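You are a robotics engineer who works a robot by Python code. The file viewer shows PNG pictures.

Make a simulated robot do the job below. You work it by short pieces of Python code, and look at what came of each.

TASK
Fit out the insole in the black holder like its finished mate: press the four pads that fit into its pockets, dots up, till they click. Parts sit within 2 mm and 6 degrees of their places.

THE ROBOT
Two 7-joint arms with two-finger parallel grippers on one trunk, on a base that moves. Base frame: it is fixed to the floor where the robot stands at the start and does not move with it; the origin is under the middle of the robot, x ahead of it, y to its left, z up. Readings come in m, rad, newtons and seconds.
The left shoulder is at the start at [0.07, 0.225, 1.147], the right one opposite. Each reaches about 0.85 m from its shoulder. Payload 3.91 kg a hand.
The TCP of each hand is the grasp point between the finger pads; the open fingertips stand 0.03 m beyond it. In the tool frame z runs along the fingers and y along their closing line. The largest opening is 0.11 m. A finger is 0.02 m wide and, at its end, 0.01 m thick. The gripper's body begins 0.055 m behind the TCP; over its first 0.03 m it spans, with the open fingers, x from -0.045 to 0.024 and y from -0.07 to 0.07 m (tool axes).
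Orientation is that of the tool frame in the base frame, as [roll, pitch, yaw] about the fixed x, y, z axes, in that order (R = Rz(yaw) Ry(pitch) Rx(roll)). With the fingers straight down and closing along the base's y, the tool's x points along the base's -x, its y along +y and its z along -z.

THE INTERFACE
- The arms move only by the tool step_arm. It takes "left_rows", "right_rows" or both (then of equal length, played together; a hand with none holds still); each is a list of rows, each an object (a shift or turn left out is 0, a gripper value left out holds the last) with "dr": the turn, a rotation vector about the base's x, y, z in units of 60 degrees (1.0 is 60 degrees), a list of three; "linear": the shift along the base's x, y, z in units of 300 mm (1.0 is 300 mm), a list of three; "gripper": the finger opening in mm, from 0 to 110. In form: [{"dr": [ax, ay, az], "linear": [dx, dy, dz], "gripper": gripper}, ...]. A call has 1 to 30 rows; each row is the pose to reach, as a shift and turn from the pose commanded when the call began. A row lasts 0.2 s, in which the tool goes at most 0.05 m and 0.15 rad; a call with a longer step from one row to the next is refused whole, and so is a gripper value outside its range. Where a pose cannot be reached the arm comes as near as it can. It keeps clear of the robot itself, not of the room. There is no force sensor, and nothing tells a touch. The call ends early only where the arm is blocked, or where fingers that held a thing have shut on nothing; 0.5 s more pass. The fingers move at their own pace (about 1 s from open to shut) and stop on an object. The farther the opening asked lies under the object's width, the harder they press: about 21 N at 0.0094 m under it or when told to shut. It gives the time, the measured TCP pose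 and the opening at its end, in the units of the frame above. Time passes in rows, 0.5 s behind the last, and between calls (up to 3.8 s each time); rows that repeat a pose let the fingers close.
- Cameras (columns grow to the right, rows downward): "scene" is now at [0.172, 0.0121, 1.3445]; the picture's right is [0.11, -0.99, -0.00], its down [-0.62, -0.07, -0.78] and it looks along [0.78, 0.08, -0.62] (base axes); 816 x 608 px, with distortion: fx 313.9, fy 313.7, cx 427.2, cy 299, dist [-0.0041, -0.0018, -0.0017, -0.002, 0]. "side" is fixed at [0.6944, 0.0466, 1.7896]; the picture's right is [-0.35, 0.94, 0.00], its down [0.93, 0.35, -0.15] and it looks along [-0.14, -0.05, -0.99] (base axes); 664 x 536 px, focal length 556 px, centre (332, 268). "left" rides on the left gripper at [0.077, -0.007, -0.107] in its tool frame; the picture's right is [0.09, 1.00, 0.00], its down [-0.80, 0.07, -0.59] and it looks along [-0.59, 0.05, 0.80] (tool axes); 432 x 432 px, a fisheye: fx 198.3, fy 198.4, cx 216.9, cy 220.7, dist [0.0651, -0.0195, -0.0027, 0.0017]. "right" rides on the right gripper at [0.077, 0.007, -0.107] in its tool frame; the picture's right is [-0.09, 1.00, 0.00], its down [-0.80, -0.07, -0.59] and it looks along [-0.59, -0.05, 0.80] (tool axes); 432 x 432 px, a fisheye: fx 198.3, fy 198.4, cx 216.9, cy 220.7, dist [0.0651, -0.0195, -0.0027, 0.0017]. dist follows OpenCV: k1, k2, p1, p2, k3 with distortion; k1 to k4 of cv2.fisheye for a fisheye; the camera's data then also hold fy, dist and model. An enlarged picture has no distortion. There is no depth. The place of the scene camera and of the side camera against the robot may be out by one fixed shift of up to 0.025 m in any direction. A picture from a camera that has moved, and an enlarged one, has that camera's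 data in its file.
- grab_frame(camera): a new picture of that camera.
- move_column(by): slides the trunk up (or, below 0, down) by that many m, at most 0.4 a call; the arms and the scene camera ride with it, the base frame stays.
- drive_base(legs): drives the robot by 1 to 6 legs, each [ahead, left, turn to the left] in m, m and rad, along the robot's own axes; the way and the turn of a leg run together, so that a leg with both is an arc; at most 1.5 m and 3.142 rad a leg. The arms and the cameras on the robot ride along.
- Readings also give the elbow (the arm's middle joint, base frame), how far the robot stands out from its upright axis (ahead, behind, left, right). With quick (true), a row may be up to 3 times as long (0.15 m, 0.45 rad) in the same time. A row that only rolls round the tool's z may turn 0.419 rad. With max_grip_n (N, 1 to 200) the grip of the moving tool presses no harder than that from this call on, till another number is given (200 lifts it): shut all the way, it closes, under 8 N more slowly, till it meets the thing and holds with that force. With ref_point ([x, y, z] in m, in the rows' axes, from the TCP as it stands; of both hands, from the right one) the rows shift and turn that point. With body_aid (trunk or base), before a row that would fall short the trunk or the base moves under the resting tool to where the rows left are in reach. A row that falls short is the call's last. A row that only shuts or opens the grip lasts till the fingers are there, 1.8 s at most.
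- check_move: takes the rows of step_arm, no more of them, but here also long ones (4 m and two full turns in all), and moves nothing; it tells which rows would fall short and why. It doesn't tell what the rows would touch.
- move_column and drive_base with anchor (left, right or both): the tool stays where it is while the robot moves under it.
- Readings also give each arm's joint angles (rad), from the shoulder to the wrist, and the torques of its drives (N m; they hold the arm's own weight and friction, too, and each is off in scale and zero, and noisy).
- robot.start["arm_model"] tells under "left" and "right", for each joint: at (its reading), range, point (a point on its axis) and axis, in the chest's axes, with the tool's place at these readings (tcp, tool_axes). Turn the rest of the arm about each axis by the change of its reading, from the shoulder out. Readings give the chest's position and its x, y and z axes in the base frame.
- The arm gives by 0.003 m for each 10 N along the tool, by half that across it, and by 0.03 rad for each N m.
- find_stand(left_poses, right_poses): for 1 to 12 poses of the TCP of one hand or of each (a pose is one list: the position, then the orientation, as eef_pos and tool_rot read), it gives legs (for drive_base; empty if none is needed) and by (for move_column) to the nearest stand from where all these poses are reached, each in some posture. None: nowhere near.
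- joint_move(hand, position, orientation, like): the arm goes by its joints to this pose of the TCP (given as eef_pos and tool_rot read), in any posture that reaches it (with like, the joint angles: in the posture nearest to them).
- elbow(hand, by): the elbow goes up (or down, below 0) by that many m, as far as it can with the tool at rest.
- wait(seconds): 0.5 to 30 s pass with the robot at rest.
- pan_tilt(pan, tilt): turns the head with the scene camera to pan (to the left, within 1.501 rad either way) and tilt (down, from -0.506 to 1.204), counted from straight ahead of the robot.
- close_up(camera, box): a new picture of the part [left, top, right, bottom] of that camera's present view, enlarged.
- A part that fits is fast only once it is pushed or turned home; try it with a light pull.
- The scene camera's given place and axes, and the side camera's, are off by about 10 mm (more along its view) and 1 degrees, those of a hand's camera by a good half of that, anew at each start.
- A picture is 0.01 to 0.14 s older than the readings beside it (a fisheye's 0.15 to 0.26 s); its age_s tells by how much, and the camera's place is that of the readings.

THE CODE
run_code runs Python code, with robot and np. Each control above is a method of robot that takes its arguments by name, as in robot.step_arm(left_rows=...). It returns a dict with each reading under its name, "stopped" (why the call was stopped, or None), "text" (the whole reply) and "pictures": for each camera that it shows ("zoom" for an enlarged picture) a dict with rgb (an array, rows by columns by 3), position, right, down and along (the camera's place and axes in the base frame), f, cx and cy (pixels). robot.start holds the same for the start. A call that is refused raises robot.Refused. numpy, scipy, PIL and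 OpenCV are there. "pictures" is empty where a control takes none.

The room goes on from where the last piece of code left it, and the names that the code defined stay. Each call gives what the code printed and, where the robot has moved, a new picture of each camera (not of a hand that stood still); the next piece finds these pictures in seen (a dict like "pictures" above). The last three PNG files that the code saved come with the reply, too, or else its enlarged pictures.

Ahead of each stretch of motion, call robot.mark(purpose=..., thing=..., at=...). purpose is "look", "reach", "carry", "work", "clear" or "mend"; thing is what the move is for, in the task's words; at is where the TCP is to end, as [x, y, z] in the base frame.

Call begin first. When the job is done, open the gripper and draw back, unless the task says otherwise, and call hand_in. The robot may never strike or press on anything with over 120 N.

Request:
begin()

```text
The code runs in /workdir/runs/start0.
time: 0.0
left_eef_pos: [0.5216, 0.2335, 1.1388]
left_tool_rot: [-3.142, 0.0, 3.14]
left_finger_gap: 0.11
left_joint angles: [2.58, 0.393, -2.429, 1.407, -1.463, 0.93, 2.22]
left_joint torques: [12.22, -5.43, 4.85, -5.72, -0.03, -0.05, 0.09]
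left_elbow: [0.233, 0.3271, 1.3786]
right_eef_pos: [0.3981, -0.194, 1.0706]
right_tool_rot: [-3.142, -0.003, -3.141]
right_finger_gap: 0.1096
right_joint angles: [2.555, 0.766, -2.082, 2.07, -1.463, 0.689, 2.73]
right_joint torques: [11.68, -2.75, 7.37, -5.91, -0.1, 0.0, 0.03]
right_elbow: [0.2043, -0.422, 1.3326]
trunk travel left (down, up): [-0.642, 0.298]
robot x, y, heading: [0.0004, 0.0014, -0.0]
stands out: [0.574, 0.265, 0.408, 0.496]
chest position: [0.0043, 0.0003, 1.1469]
chest axes: [[1.0, 0.0, -0.0038], [0.0, 1.0, 0.0002], [0.0038, -0.0002, 1.0]]
head pan, tilt: [0.106, 0.67]
at 0 s; pictures: scene, right, left, side
```

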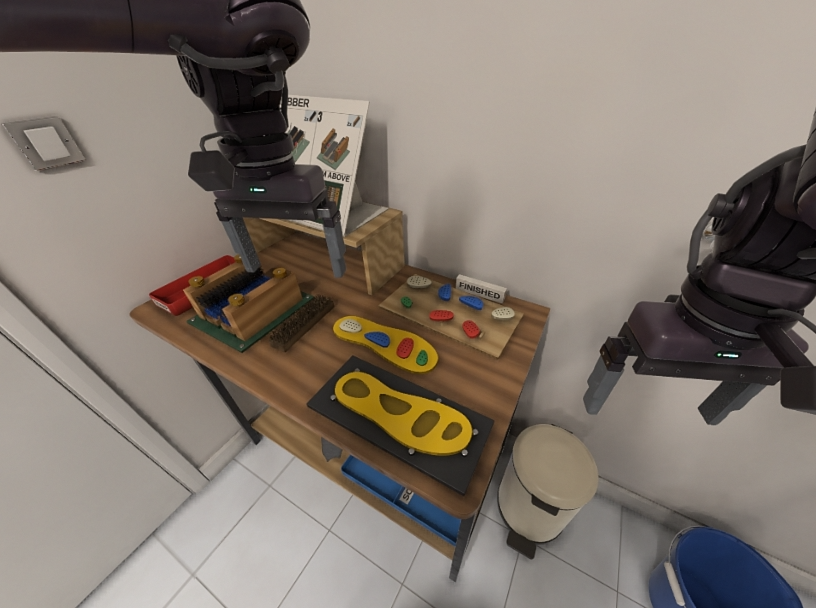

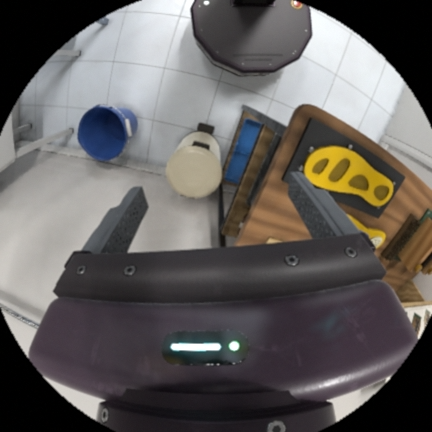

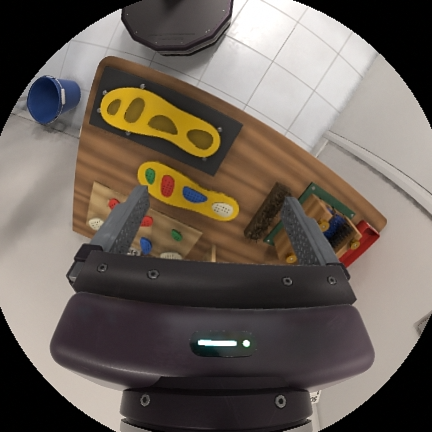

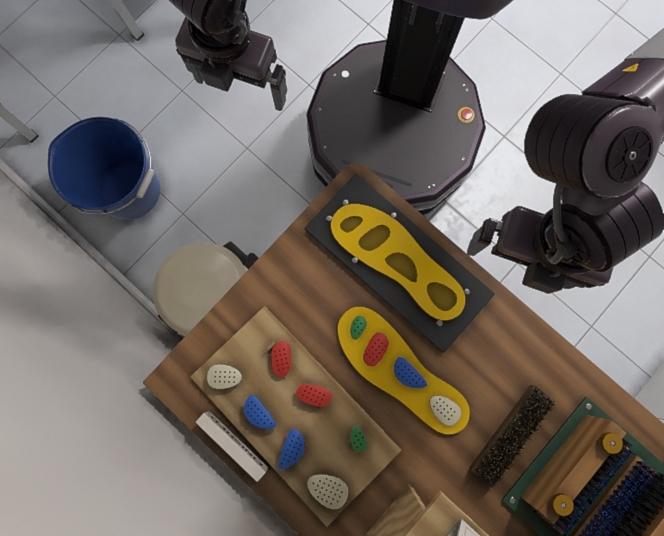

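```python
from PIL import Image
import cv2, json
def save(p,name): Image.fromarray(p['rgb']).save(name)
print(robot.start.keys())
print(robot.start['arm_model'])
Z={}
for n,cam,box in [('s_pads','side',[190,300,410,530]),('s_ins','side',[310,180,490,360]),('s_fin','side',[320,290,480,450])]:
    r=robot.close_up(camera=cam,box=box)
    Z[n]=r['pictures']['zoom']; save(Z[n],n+'.png')
    print({k:v for k,v in Z[n].items() if k!='rgb'},Z[n]['rgb'].shape)
print(r['text'])
```

```text
dict_keys(['stopped', 'text', 'time', 'left_eef_pos', 'left_tool_rot', 'left_finger_gap', 'left_joint angles', 'left_joint torques', 'left_elbow', 'right_eef_pos', 'right_tool_rot', 'right_finger_gap', 'right_joint angles', 'right_joint torques', 'right_elbow', 'trunk travel left (down, up)', 'robot x, y, heading', 'stands out', 'chest position', 'chest axes', 'head pan, tilt', 'pictures', 'arm_model'])
{'left': {'at': [2.57977, 0.39357, -2.4302, 1.40726, -1.46189, 0.92991, 2.22093], 'range': [[-1.15192, 2.96706], [-0.40143, 2.56563], [-2.56563, 2.56563], [0.03491, 2.51327], [-1.46608, 1.46608], [-2.00713, 2.00713], [-3.00197, 3.00197]], 'point': [[0.0656, 0.1552, 0.0004], [0.0656, 0.2252, 0.0004], [0.1096, 0.2597, 0.0709], [0.2278, 0.3282, 0.2317], [0.4756, 0.186, 0.231], [0.5123, 0.2338, 0.1864], [0.5127, 0.2337, 0.1314]], 'axis': [[0.0, -1.0, 0.0002], [-0.8483, 0.0001, 0.5295], [-0.489, -0.3836, -0.7834], [0.4, 0.6995, -0.5922], [-0.3563, -0.4766, -0.8037], [-0.7959, 0.6054, -0.0062], [-0.0071, 0.0009, 1.0]], 'slides': [False, False, False, False, False, False, False], 'tcp': [0.5137, 0.2336, -0.0036], 'tool_axes': [[-1.0, 0.0002, -0.0071], [0.0002, 1.0, -0.0009], [0.0071, -0.0009, -1.0]]}, 'right': {'at': [2.55464, 0.76707, -2.08305, 2.06944, -1.46241, 0.68888, 2.72952], 'range': [[-1.15192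, 2.96706], [-0.40143, 2.56563], [-2.56563, 2.56563], [0.03491, 2.51327], [-1.46608, 1.46608], [-2.00713, 2.00713], [-3.00197, 3.00197]], 'point': [[0.0656, -0.1548, 0.0005], [0.0656, -0.2248, 0.0005], [0.1013, -0.2872, 0.0546], [0.1994, -0.4204, 0.1855], [0.3452, -0.1749, 0.1752], [0.3892, -0.1941, 0.1176], [0.3896, -0.1941, 0.0626]], 'axis': [[0.0, -1.0, 0.0002], [0.8347, -0.0001, -0.5507], [0.3965, -0.6939, 0.6011], [-0.5403, 0.353, 0.7639], [0.7032, -0.3092, 0.6403], [0.401, 0.9161, 0.002], [0.0063, -0.0005, -1.0]], 'slides': [False, False, False, False, False, False, False], 'tcp': [0.3904, -0.1942, -0.0724], 'tool_axes': [[-1.0, 0.0006, -0.0063], [0.0006, 1.0, -0.0005], [0.0063, -0.0005, -1.0]]}}
{'position': array([0.6944, 0.0466, 1.7896]), 'right': array([-0.3513,  0.9363,  0.    ]), 'down': array([ 0.9255,  0.3472, -0.1511]), 'along': array([-0.1415, -0.0531, -0.9885]), 'f': 1295.9, 'cx': 406.6, 'cy': -74.6, 'age_s': 0.112} (536, 664, 3)
{'position': array([0.6944, 0.0466, 1.7896]), 'right': array([-0.3513,  0.9363,  0.    ]), 'down': array([ 0.9255,  0.3472, -0.1511]), 'along': array([-0.1415, -0.0531, -0.9885]), 'f': 1655.8, 'cx': 129.5, 'cy': 262.0, 'age_s': 0.112} (536, 664, 3)
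{'position': array([0.6944, 0.0466, 1.7896]), 'right': array([-0.3513,  0.9363,  0.    ]), 'down': array([ 0.9255,  0.3472, -0.1511]), 'along': array([-0.1415, -0.0531, -0.9885]), 'f': 1862.8, 'cx': 104.2, 'cy': -73.7, 'age_s': 0.112} (536, 664, 3)
3.35 times; it has an f, cx and cy of its own
at 0 s; pictures: s_pads.png, s_ins.png, s_fin.png
```

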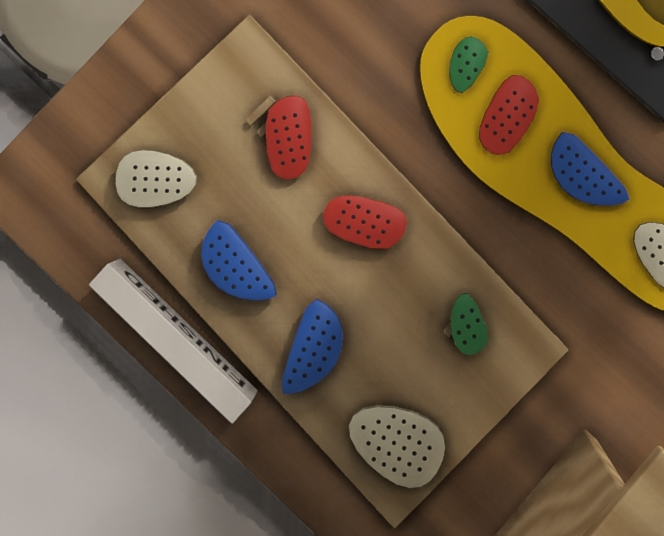

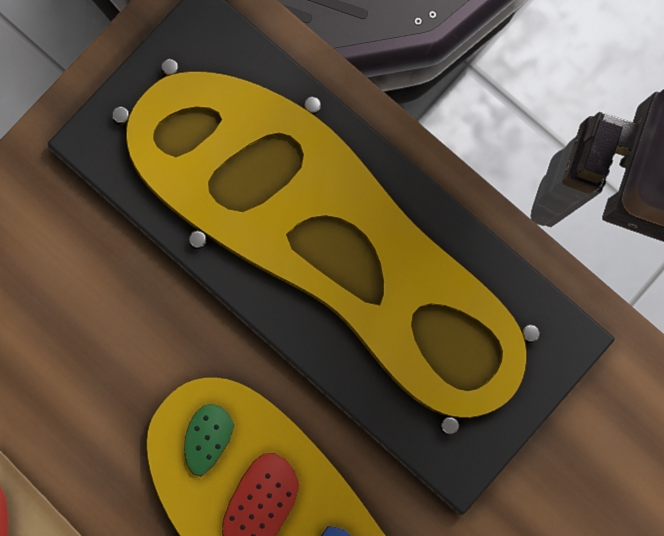

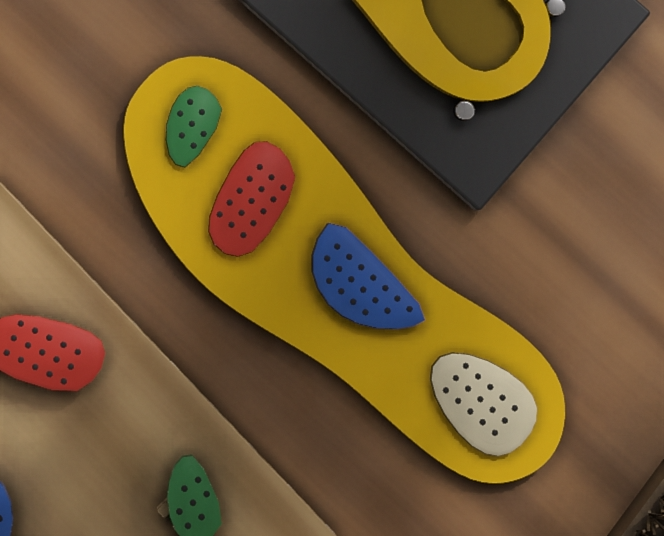

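```python
for n,cam,box in [('c_pads','scene',[385,260,525,364]),('c_ins','scene',[325,360,485,479]),('c_fin','scene',[325,295,455,392])]:
    r=robot.close_up(camera=cam,box=box)
    Z[n]=r['pictures']['zoom']; save(Z[n],n+'.png')
    print({k:v for k,v in Z[n].items() if k!='rgb'},Z[n]['rgb'].shape)
```

```text
{'position': array([0.172 , 0.0121, 1.3445]), 'right': array([ 1.055e-01, -9.944e-01, -6.000e-04]), 'down': array([-0.6212, -0.0654, -0.781 ]), 'along': array([ 0.7766,  0.0827, -0.6246]), 'f': 1823.1, 'cx': 245.4, 'cy': 226.5, 'age_s': 0.113} (606, 816, 3)
{'position': array([0.172 , 0.0121, 1.3445]), 'right': array([ 1.055e-01, -9.944e-01, -6.000e-04]), 'down': array([-0.6212, -0.0654, -0.781 ]), 'along': array([ 0.7766,  0.0827, -0.6246]), 'f': 1583.9, 'cx': 518.8, 'cy': -308.3, 'age_s': 0.113} (606, 816, 3)
{'position': array([0.172 , 0.0121, 1.3445]), 'right': array([ 1.055e-01, -9.944e-01, -6.000e-04]), 'down': array([-0.6212, -0.0654, -0.781 ]), 'along': array([ 0.7766,  0.0827, -0.6246]), 'f': 1954.6, 'cx': 639.1, 'cy': 24.9, 'age_s': 0.113} (606, 816, 3)
at 0 s; pictures: c_pads.png, c_ins.png, c_fin.png
```

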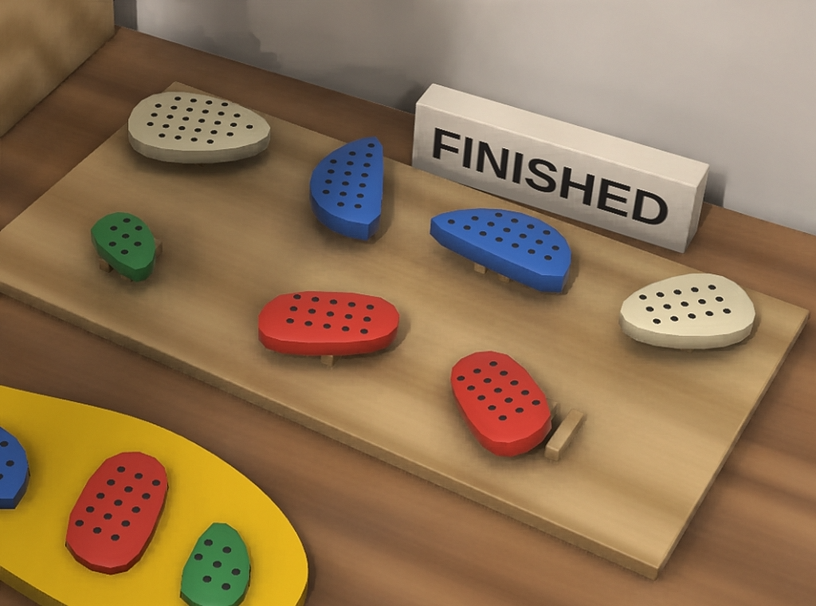

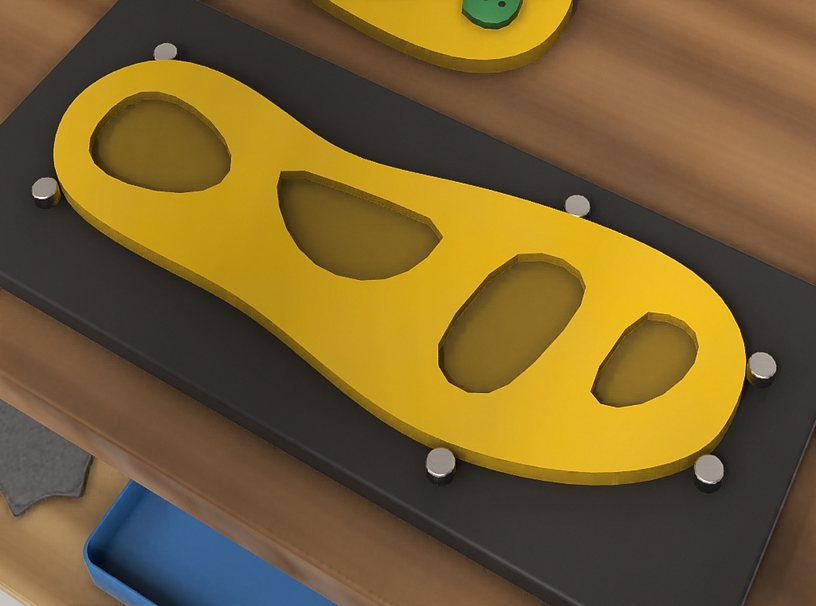

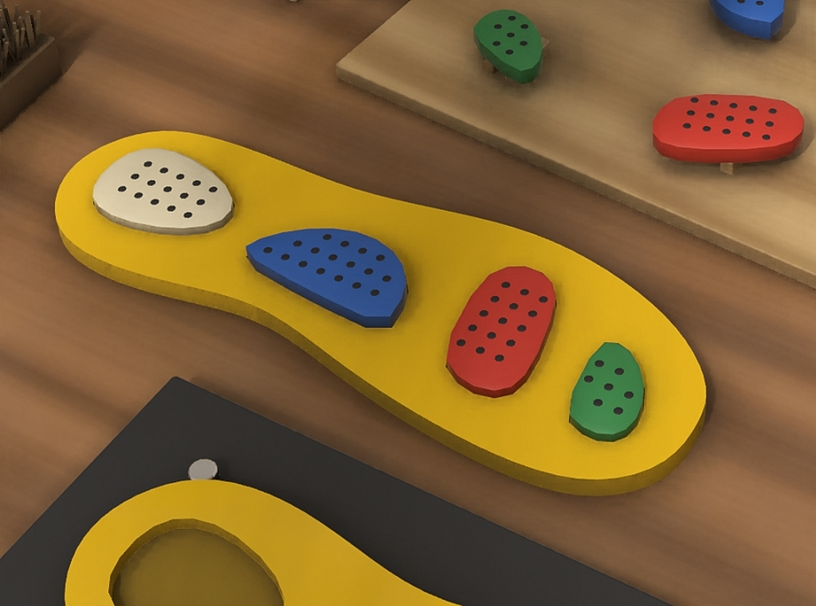

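```python
def zoom(cam,c,name,k=6):
    W,H={'side':(664,536),'scene':(816,608),'left':(432,432),'right':(432,432)}[cam]
    w,h=W/k/2,H/k/2
    r=robot.close_up(camera=cam,box=[int(round(c[0]-w)),int(round(c[1]-h)),int(round(c[0]+w)),int(round(c[1]+h))])
    Z[name]=r['pictures']['zoom']; Z[name]['cam']=cam
    return Z[name]
zoom('side',(298,375),'s_red');zoom('side',(368,232),'s_p12');zoom('side',(422,283),'s_p34')
zoom('side',(275,432),'s_blue');zoom('side',(340,468),'s_gw');zoom('side',(240,385),'s_w');zoom('side',(372,340),'s_f12');zoom('side',(428,392),'s_f34')
zoom('scene',(456,322),'c_red');zoom('scene',(432,425),'c_p12');zoom('scene',(378,398),'c_p34')
def up(p,name,s=2):
    Image.fromarray(cv2.resize(p['rgb'],None,fx=s,fy=s,interpolation=cv2.INTER_CUBIC)).save(name)
up(Z['s_red'],'a.png',1.5);up(Z['s_p12'],'b.png',1.5);up(Z['s_f12'],'c.png',1.5)
for k,p in robot.start['pictures'].items(): print(k,{a:b for a,b in p.items() if a!='rgb'})
```

```text
scene {'position': array([0.172 , 0.0121, 1.3445]), 'right': array([ 1.055e-01, -9.944e-01, -6.000e-04]), 'down': array([-0.6212, -0.0654, -0.781 ]), 'along': array([ 0.7766,  0.0827, -0.6246]), 'f': 313.9, 'cx': 427.2, 'cy': 299.0, 'fy': 313.7, 'dist': array([-0.0041, -0.0018, -0.0017, -0.002 ,  0.    ]), 'model': 'radial', 'age_s': 0.113}
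right {'position': array([ 0.3226, -0.1877,  1.179 ]), 'right': array([8.850e-02, 9.961e-01, 1.000e-04]), 'down': array([ 0.8012, -0.0712,  0.5941]), 'along': array([ 0.5918, -0.0525, -0.8044]), 'f': 198.3, 'cx': 216.9, 'cy': 220.7, 'fy': 198.4, 'dist': array([ 0.0651, -0.0195, -0.0027,  0.0017]), 'model': 'fisheye', 'age_s': 0.174}
left {'position': array([0.4449, 0.2257, 1.2463]), 'right': array([-8.620e-02,  9.962e-01,  4.000e-04]), 'down': array([0.801 , 0.0691, 0.5947]), 'along': array([ 0.5925,  0.0516, -0.804 ]), 'f': 198.3, 'cx': 216.9, 'cy': 220.7, 'fy': 198.4, 'dist': array([ 0.0651, -0.0195, -0.0027,  0.0017]), 'model': 'fisheye', 'age_s': 0.175}
side {'position': array([0.6944, 0.0466, 1.7896]), 'right': array([-0.3513,  0.9363,  0.    ]), 'down': array([ 0.9255,  0.3472, -0.1511]), 'along': array([-0.1415, -0.0531, -0.9885]), 'f': 556.1, 'cx': 332.0, 'cy': 268.0, 'age_s': 0.112}
at 0 s; pictures: a.png, b.png, c.png
```

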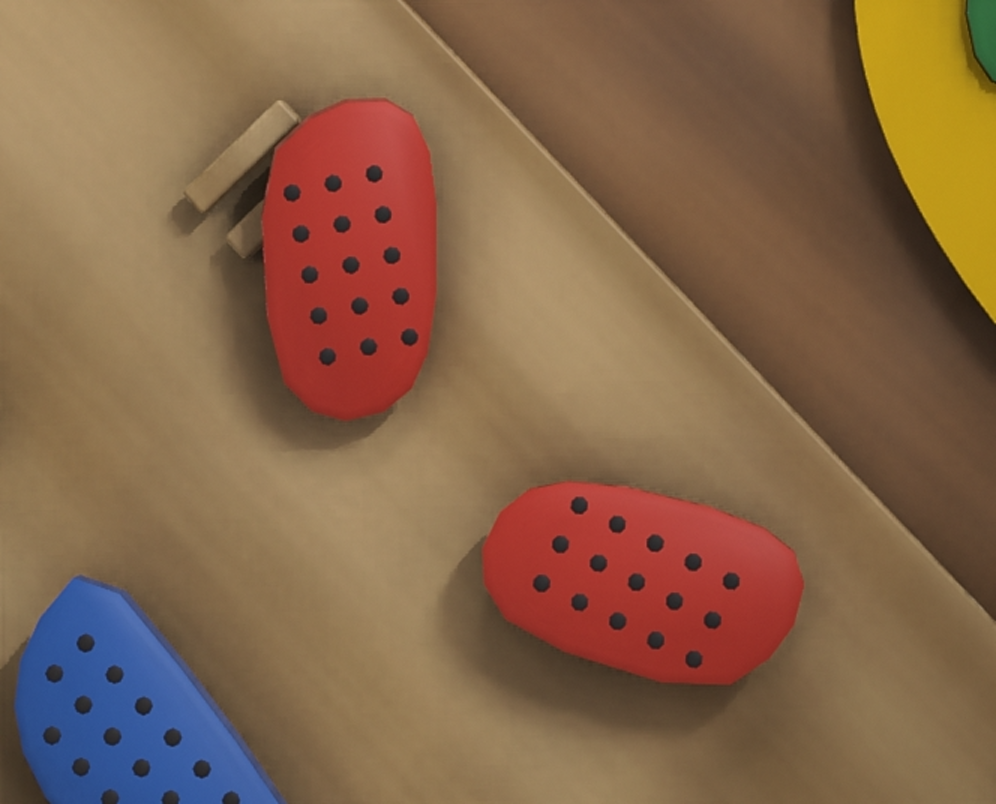

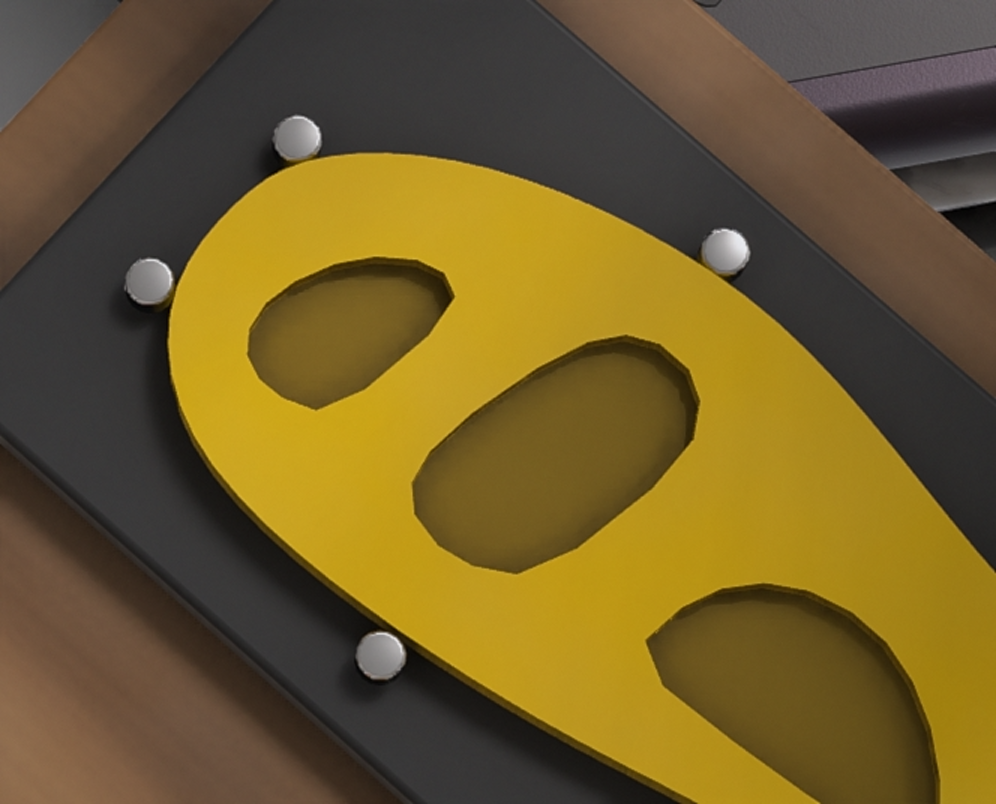

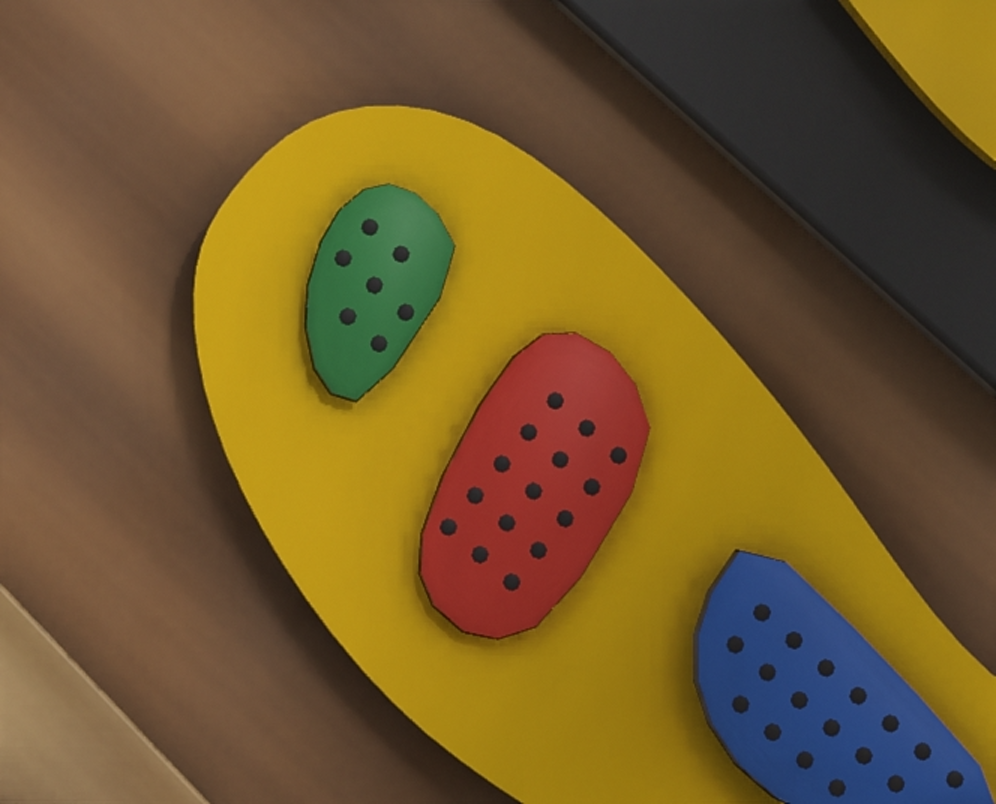

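```python
zoom('left',(160,120),'l_ins',3);zoom('left',(188,192),'l_fin',3.5);zoom('right',(348,178),'r_ins',3.5)
up(Z['l_ins'],'a.png',2);up(Z['l_fin'],'b.png',2);up(Z['r_ins'],'c.png',2)
for k in ['l_ins','l_fin','r_ins']: print(k,{a:b for a,b in Z[k].items() if a!='rgb'},Z[k]['rgb'].shape)
```

```text
l_ins {'position': array([0.4449, 0.2257, 1.2463]), 'right': array([-8.620e-02,  9.962e-01,  4.000e-04]), 'down': array([0.801 , 0.0691, 0.5947]), 'along': array([ 0.5925,  0.0516, -0.804 ]), 'f': 356.1, 'cx': 379.1, 'cy': 483.7, 'age_s': 0.175, 'cam': 'left'} (432, 432, 3)
l_fin {'position': array([0.4449, 0.2257, 1.2463]), 'right': array([-8.620e-02,  9.962e-01,  4.000e-04]), 'down': array([0.801 , 0.0691, 0.5947]), 'along': array([ 0.5925,  0.0516, -0.804 ]), 'f': 619.3, 'cx': 321.4, 'cy': 320.6, 'age_s': 0.175, 'cam': 'left'} (432, 432, 3)
r_ins {'position': array([ 0.3226, -0.1877,  1.179 ]), 'right': array([8.850e-02, 9.961e-01, 1.000e-04]), 'down': array([ 0.8012, -0.0712,  0.5941]), 'along': array([ 0.5918, -0.0525, -0.8044]), 'f': 360.5, 'cx': -130.5, 'cy': 343.7, 'age_s': 0.174, 'cam': 'right'} (432, 432, 3)
at 0 s; pictures: a.png, b.png, c.png
```

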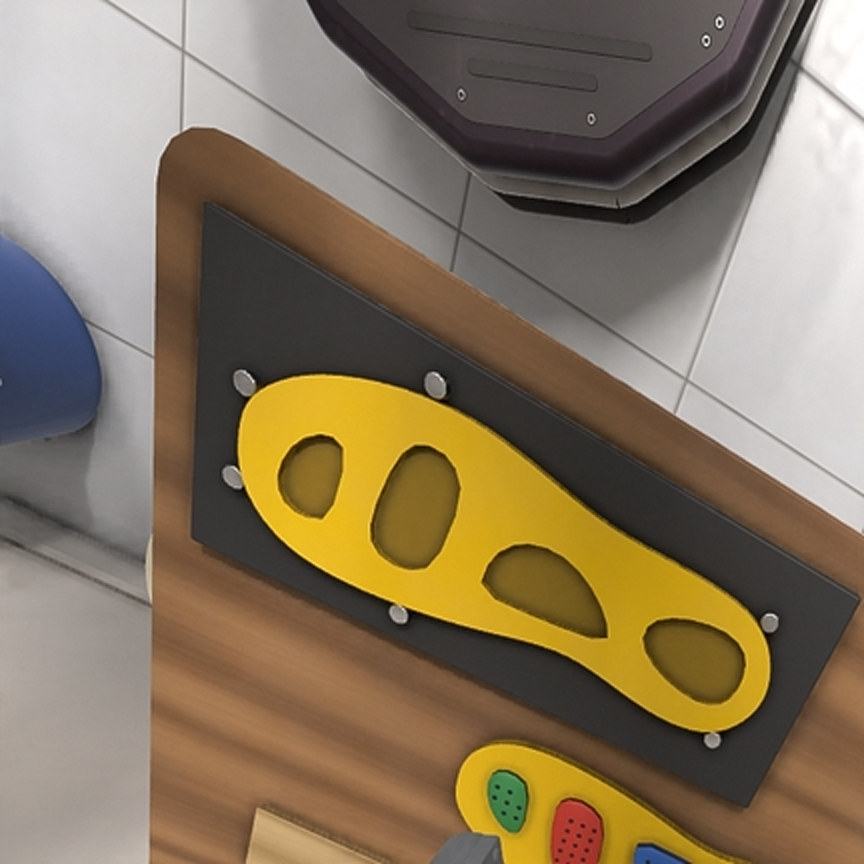

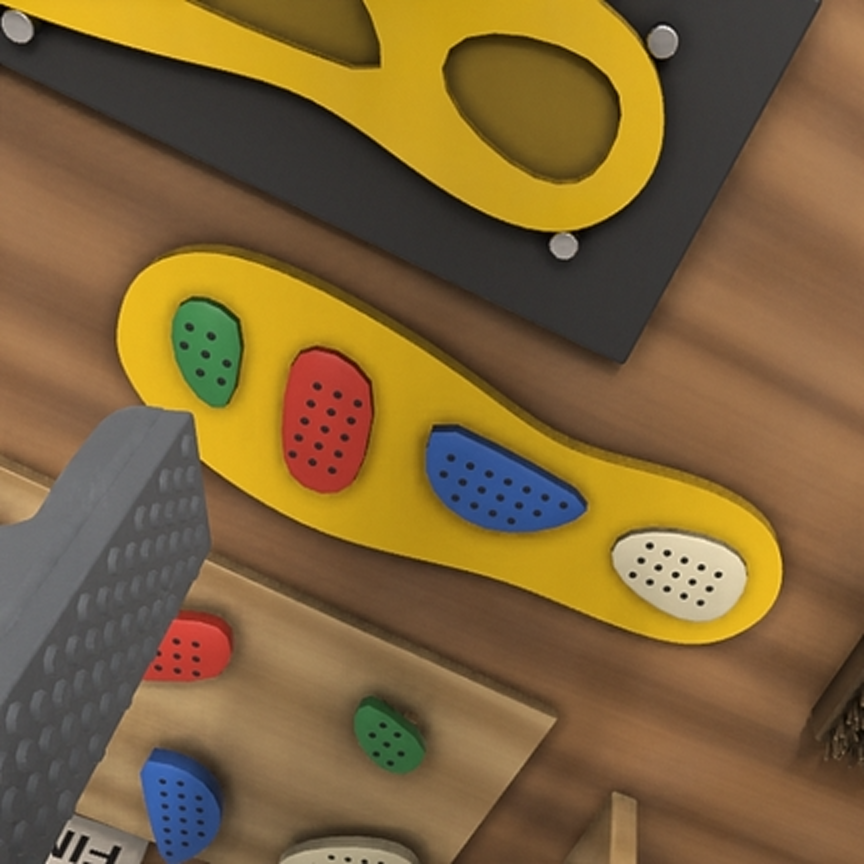

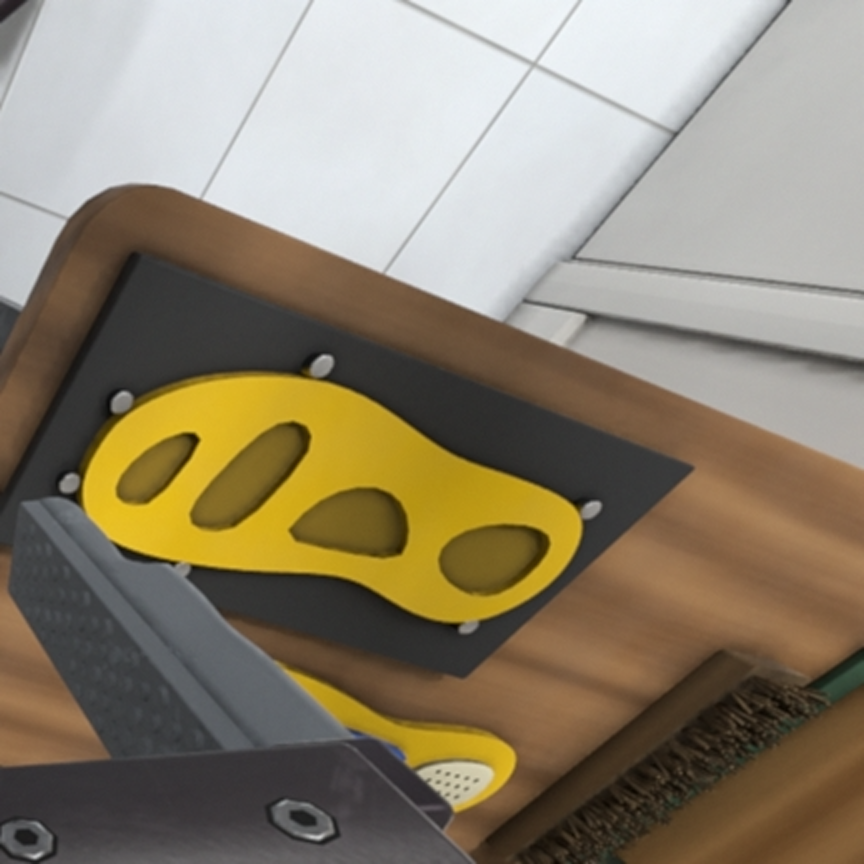

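```python
from scipy.spatial.transform import Rotation as Rot
from scipy.optimize import least_squares
np.set_printoptions(precision=4,suppress=True,linewidth=160)
for k in ['s_pads','s_ins','s_fin']: Z[k]['cam']='side'
for k in ['c_pads','c_ins','c_fin']: Z[k]['cam']='scene'
def Rc(p):
    M=np.stack([p['right'],p['down'],p['along']],1); U,_,Vt=np.linalg.svd(M); return U@Vt
def nrm(p,uv): 
    uv=np.asarray(uv,float); return np.stack([(uv[...,0]-p['cx'])/p['f'],(uv[...,1]-p['cy'])/p['f']],-1)
def ray(p,uv):
    n=nrm(p,uv); d=Rc(p)@np.array([n[0],n[1],1]); return np.array(p['position']),d/np.linalg.norm(d)
def tri(rs):
    A=np.zeros((3,3));b=np.zeros(3)
    for o,d in rs:
        M=np.eye(3)-np.outer(d,d);A+=M;b+=M@o
    x=np.linalg.solve(A,b); return x,[np.linalg.norm(np.cross(x-o,d)) for o,d in rs]
pins={'s_ins':[(120.5,114.5),(169.5,66),(313,104),(531,333),(450,425),(197.5,239)],
'c_ins':[(762,365),(709,469),(440.5,462),(44,189),(165,51),(577,205)],
'l_ins':np.array([(232,477),(244,382),(435,385),(769,622),(712,740),(398,614)])/2,
'r_ins':np.array([(69,483),(122,402),(322,365),(592,509),(469,628),(181,568)])/2}
for i in range(6):
    print(tri([ray(Z[k],pins[k][i]) for k in pins]), tri([ray(Z[k],pins[k][i]) for k in ['l_ins','r_ins']])[0],tri([ray(Z[k],pins[k][i]) for k in ['s_ins','c_ins']])[0])
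```

```text
(array([ 0.4737, -0.0376,  0.814 ]), [np.float64(0.005109532999189026), np.float64(0.008916321731817282), np.float64(0.00878488331108922), np.float64(0.008127223198468243)]) [ 0.4777 -0.031   0.8174] [ 0.4702 -0.0432  0.805 ]
(array([ 0.4351, -0.0198,  0.8139]), [np.float64(0.005737337600267999), np.float64(0.008583779256842452), np.float64(0.0090533708377365), np.float64(0.008432425061783785)]) [ 0.4392 -0.013   0.8172] [ 0.4312 -0.0253  0.8052]
(array([0.4272, 0.0695, 0.815 ]), [np.float64(0.0055853125097410266), np.float64(0.008297174557831792), np.float64(0.010390529775262856), np.float64(0.008137352567132375)]) [0.4314 0.0758 0.818 ] [0.4232 0.065  0.8069]
(array([0.513 , 0.2353, 0.8194]), [np.float64(0.00465290571648653), np.float64(0.00845897342675951), np.float64(0.011415194854092856), np.float64(0.007237994196007155)]) [0.5167 0.2405 0.8224] [0.5101 0.233  0.8099]
(array([0.581 , 0.2073, 0.8215]), [np.float64(0.004167920816774505), np.float64(0.008725811736191824), np.float64(0.010231141666317034), np.float64(0.0061712720173871085)]) [0.5846 0.2125 0.8244] [0.579  0.2049 0.8115]
(array([0.5291, 0.0324, 0.8163]), [np.float64(0.005120567999876459), np.float64(0.008782256114350418), np.float64(0.009625280554782968), np.float64(0.007859569667300075)]) [0.5327 0.0389 0.8193] [0.5264 0.0273 0.8075]
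at 0 s; pictures: none, as the robot has not moved
```

```python
def proj(p,X,Rm=None,t=None):
    Rm=Rc(p) if Rm is None else Rm; t=p['position'] if t is None else t
    c=(np.asarray(X)-t)@Rm
    return np.stack([c[...,0]/c[...,2]*p['f']+p['cx'],c[...,1]/c[...,2]*p['f']+p['cy']],-1)
pad_side={'wS':(224,377),'rA':(281,359),'rB':(314,395),'bA':(259,412),'bB':(292,449),'g':(358,439),'wL':(328,491),'fg':(358,327),'fr':(376,349),'fb':(410,373),'fw':(445,411)}
pad_scene={'wS':(503,313),'rA':(471,329),'rB':(441,315),'bA':(472,302),'bB':(445,292),'g':(406,302),'wL':(419,281),'fg':(422,357),'fr':(405,348),'fb':(378,339),'fw':(351,325)}
for k in pad_side:
    zoom('side',pad_side[k],'s_'+k); zoom('scene',pad_scene[k],'c_'+k)
def crop(p,c,h=150):
    im=p['rgb']; M=np.float32([[1,0,h-c[0]],[0,1,h-c[1]]]); return cv2.warpAffine(im,M,(2*h,2*h))
P0=robot.start['pictures']
def ctr(k,pre):
    cam={'s_':'side','c_':'scene'}[pre]; uv=(pad_side if pre=='s_' else pad_scene)[k]
    n=nrm(P0[cam],uv); p=Z[pre+k]; return np.array([n[0]*p['f']+p['cx'],n[1]*p['f']+p['cy']])
ks=list(pad_side)
for pre,nm in [('s_','a.png'),('c_','b.png')]:
    t=[cv2.resize(crop(Z[pre+k],ctr(k,pre),140 if pre=='s_' else 95),(360,360),interpolation=cv2.INTER_CUBIC) for k in ks]+[np.zeros((360,360,3),np.uint8)]
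    for im,k in zip(t,ks): cv2.putText(im,k,(5,20),0,0.7,(255,255,255),2)
    Image.fromarray(np.vstack([np.hstack(t[i*4:i*4+4]) for i in range(3)])).save(nm)
```

```text
at 0 s; pictures: a.png, b.png
```

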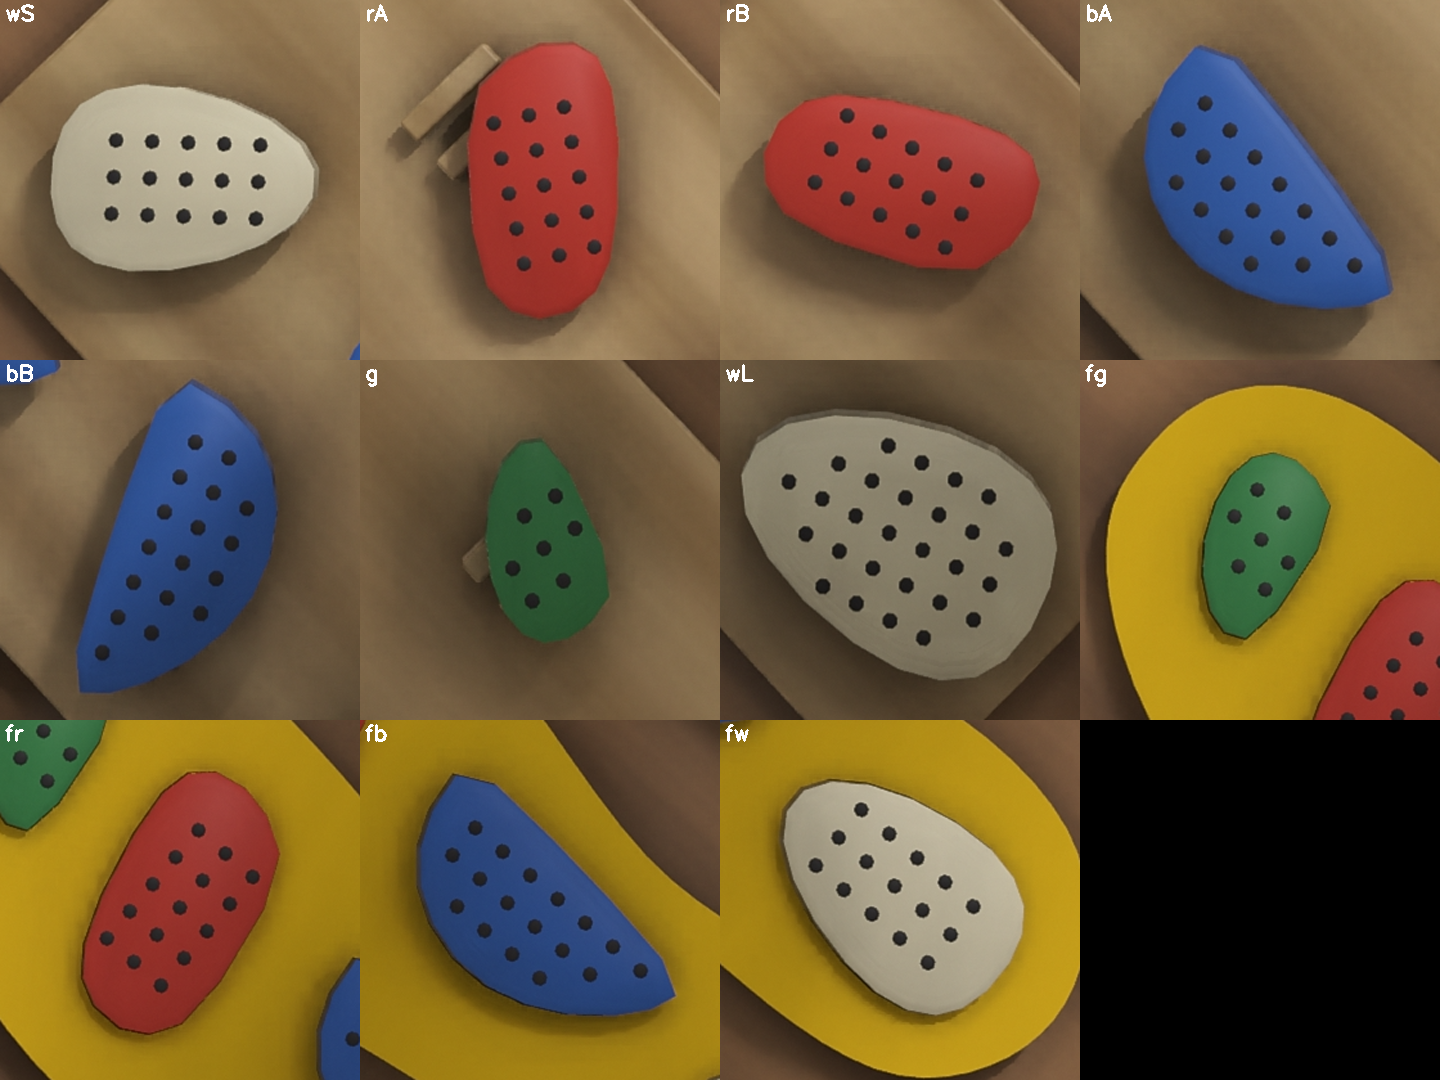

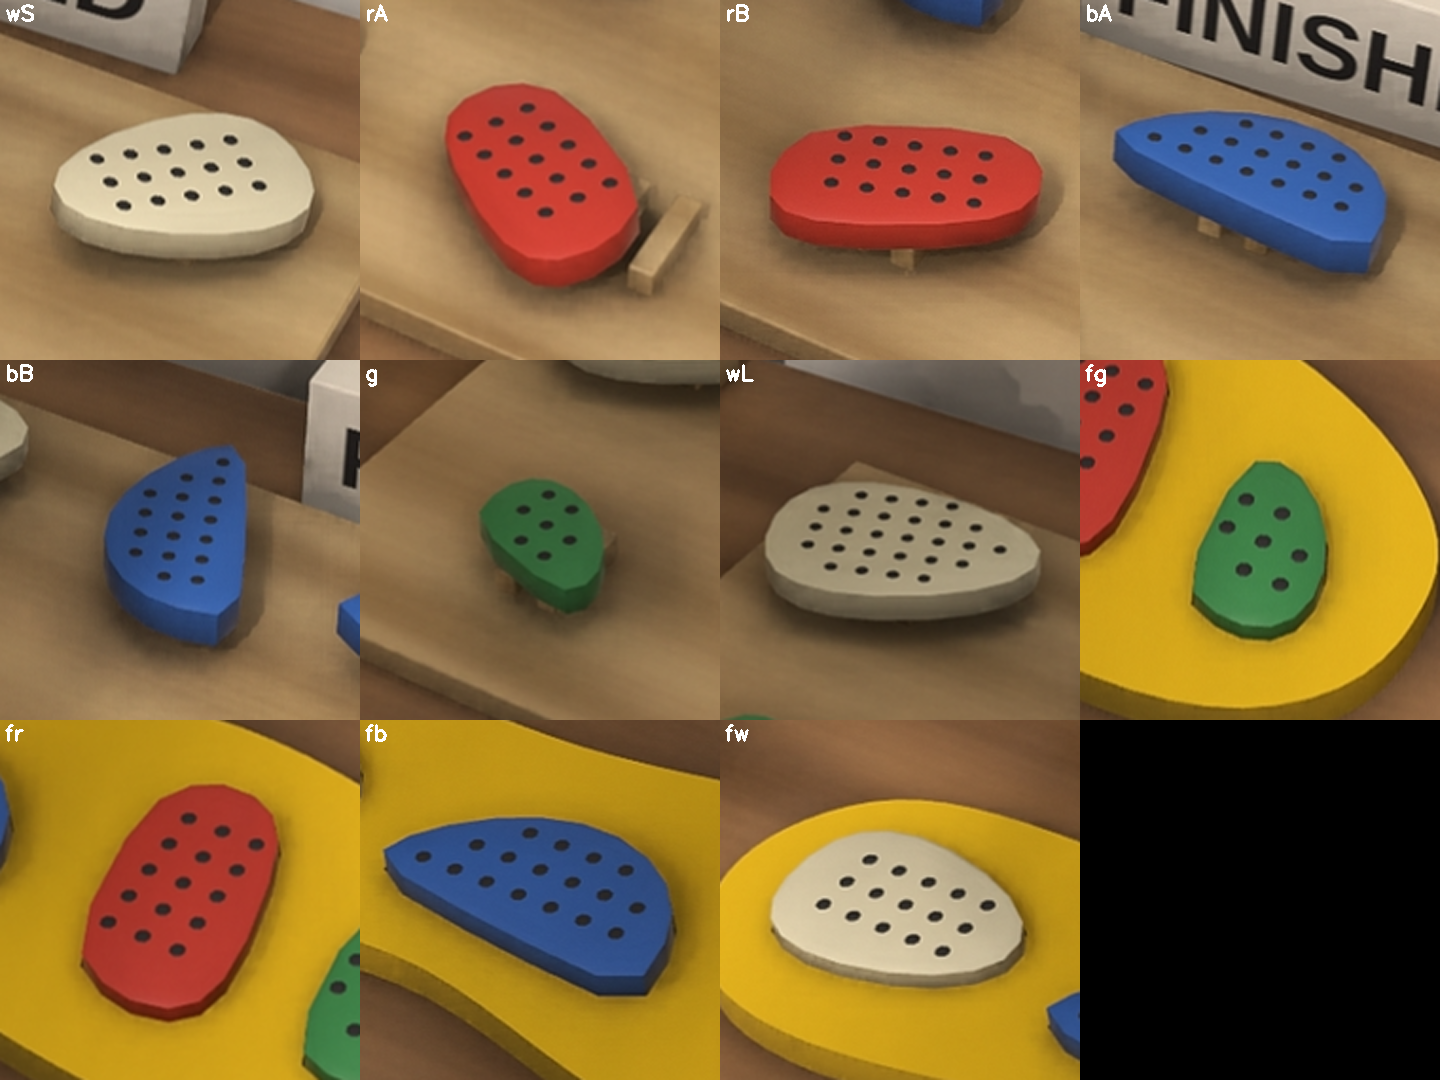

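```python
from scipy import ndimage as ndi
from scipy.optimize import linear_sum_assignment
def cmask(im,col):
    h=cv2.cvtColor(cv2.GaussianBlur(im,(0,0),0.8),cv2.COLOR_RGB2HSV).astype(int);H,S,V=h[...,0],h[...,1],h[...,2]
    if col=='r': return ((H<7)|(H>172))&(S>140)&(V>70)
    if col=='b': return (H>100)&(H<125)&(S>110)&(V>65)
    if col=='g': return (H>50)&(H<85)&(S>90)&(V>60)
    if col=='w': return (S<75)&(V>105)&(H>12)&(H<40)
    if col=='y': return (H>17)&(H<30)&(S>170)&(V>130)
def colof(k): return k[1] if k[0]=='f' else k[0]
def padmask(p,col,c):
    m=cmask(p['rgb'],col); mf=ndi.binary_fill_holes(m); L,n=ndi.label(mf)
    l=L[int(round(c[1])),int(round(c[0]))]
    assert l>0
    return L==l,m
def dots(p,col,c):
    mf,m=padmask(p,col,c)
    V=p['rgb'].astype(float)@np.array([.3,.59,.11]) if col=='w' else p['rgb'][...,'rgb'.index(col)].astype(float)
    L,n=ndi.label(mf&~m); out=[]
    ar=np.array([(L==i).sum() for i in range(1,n+1)])
    if n==0: return np.zeros((0,2))
    med=np.median(ar[ar>0.3*ar.max()]) 
    for i in range(1,n+1):
        if ar[i-1]<0.4*med: continue
        b=L==i; d1=ndi.binary_dilation(b,iterations=2); ring=ndi.binary_dilation(d1,iterations=2)&~d1&mf
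        bg=np.median(V[ring]); lo=np.percentile(V[b],15)
        w=np.clip(((bg-V)/(bg-lo)-0.2)/0.6,0,1)*d1
        yy,xx=np.nonzero(d1); ww=w[yy,xx]; out.append([(xx*ww).sum()/ww.sum(),(yy*ww).sum()/ww.sum()])
    return np.array(out)
D={}
for k in ks:
    for pre in ['s_','c_']:
        D[pre+k]=dots(Z[pre+k],colof(k),ctr(k,pre))
    print(k,len(D['s_'+k]),len(D['c_'+k]))
# left camera zooms
pad_left={'fg':(151,175),'fr':(168,186),'fb':(194,195),'fw':(223,210),'g':(177,235),'bB':(146,245)}
def fish_n(p,uv):
    K=np.array([[p['f'],0,p['cx']],[0,p['fy'],p['cy']],[0,0,1]])
    return cv2.fisheye.undistortPoints(np.array(uv,float).reshape(-1,1,2),K,np.array(p['dist'],float)).reshape(-1,2)
for k,uv in pad_left.items():
    p=zoom('left',uv,'l0_'+k); n=fish_n(P0['left'],uv)[0]; c=n*p['f']+[p['cx'],p['cy']]
    D['l0_'+k]=dots(p,colof(k),c); print(k,c,len(D['l0_'+k]))
```

```text
wS 15 15
rA 15 15
rB 15 15
bA 17 17
bB 17 17
g 7 7
wL 27 28
fg 7 7
fr 15 15
fb 17 17
fw 15 15
fg [236.2484 233.6349] 7
fr [230.4916 228.7281] 15
fb [222.7507 223.1796] 17
fw [214.2418 218.2369] 15
g [226.4037 210.5643] 7
bB [234.6585 204.9977] 14
at 0 s; pictures: 047_zoom.png, 048_zoom.png, 049_zoom.png
```

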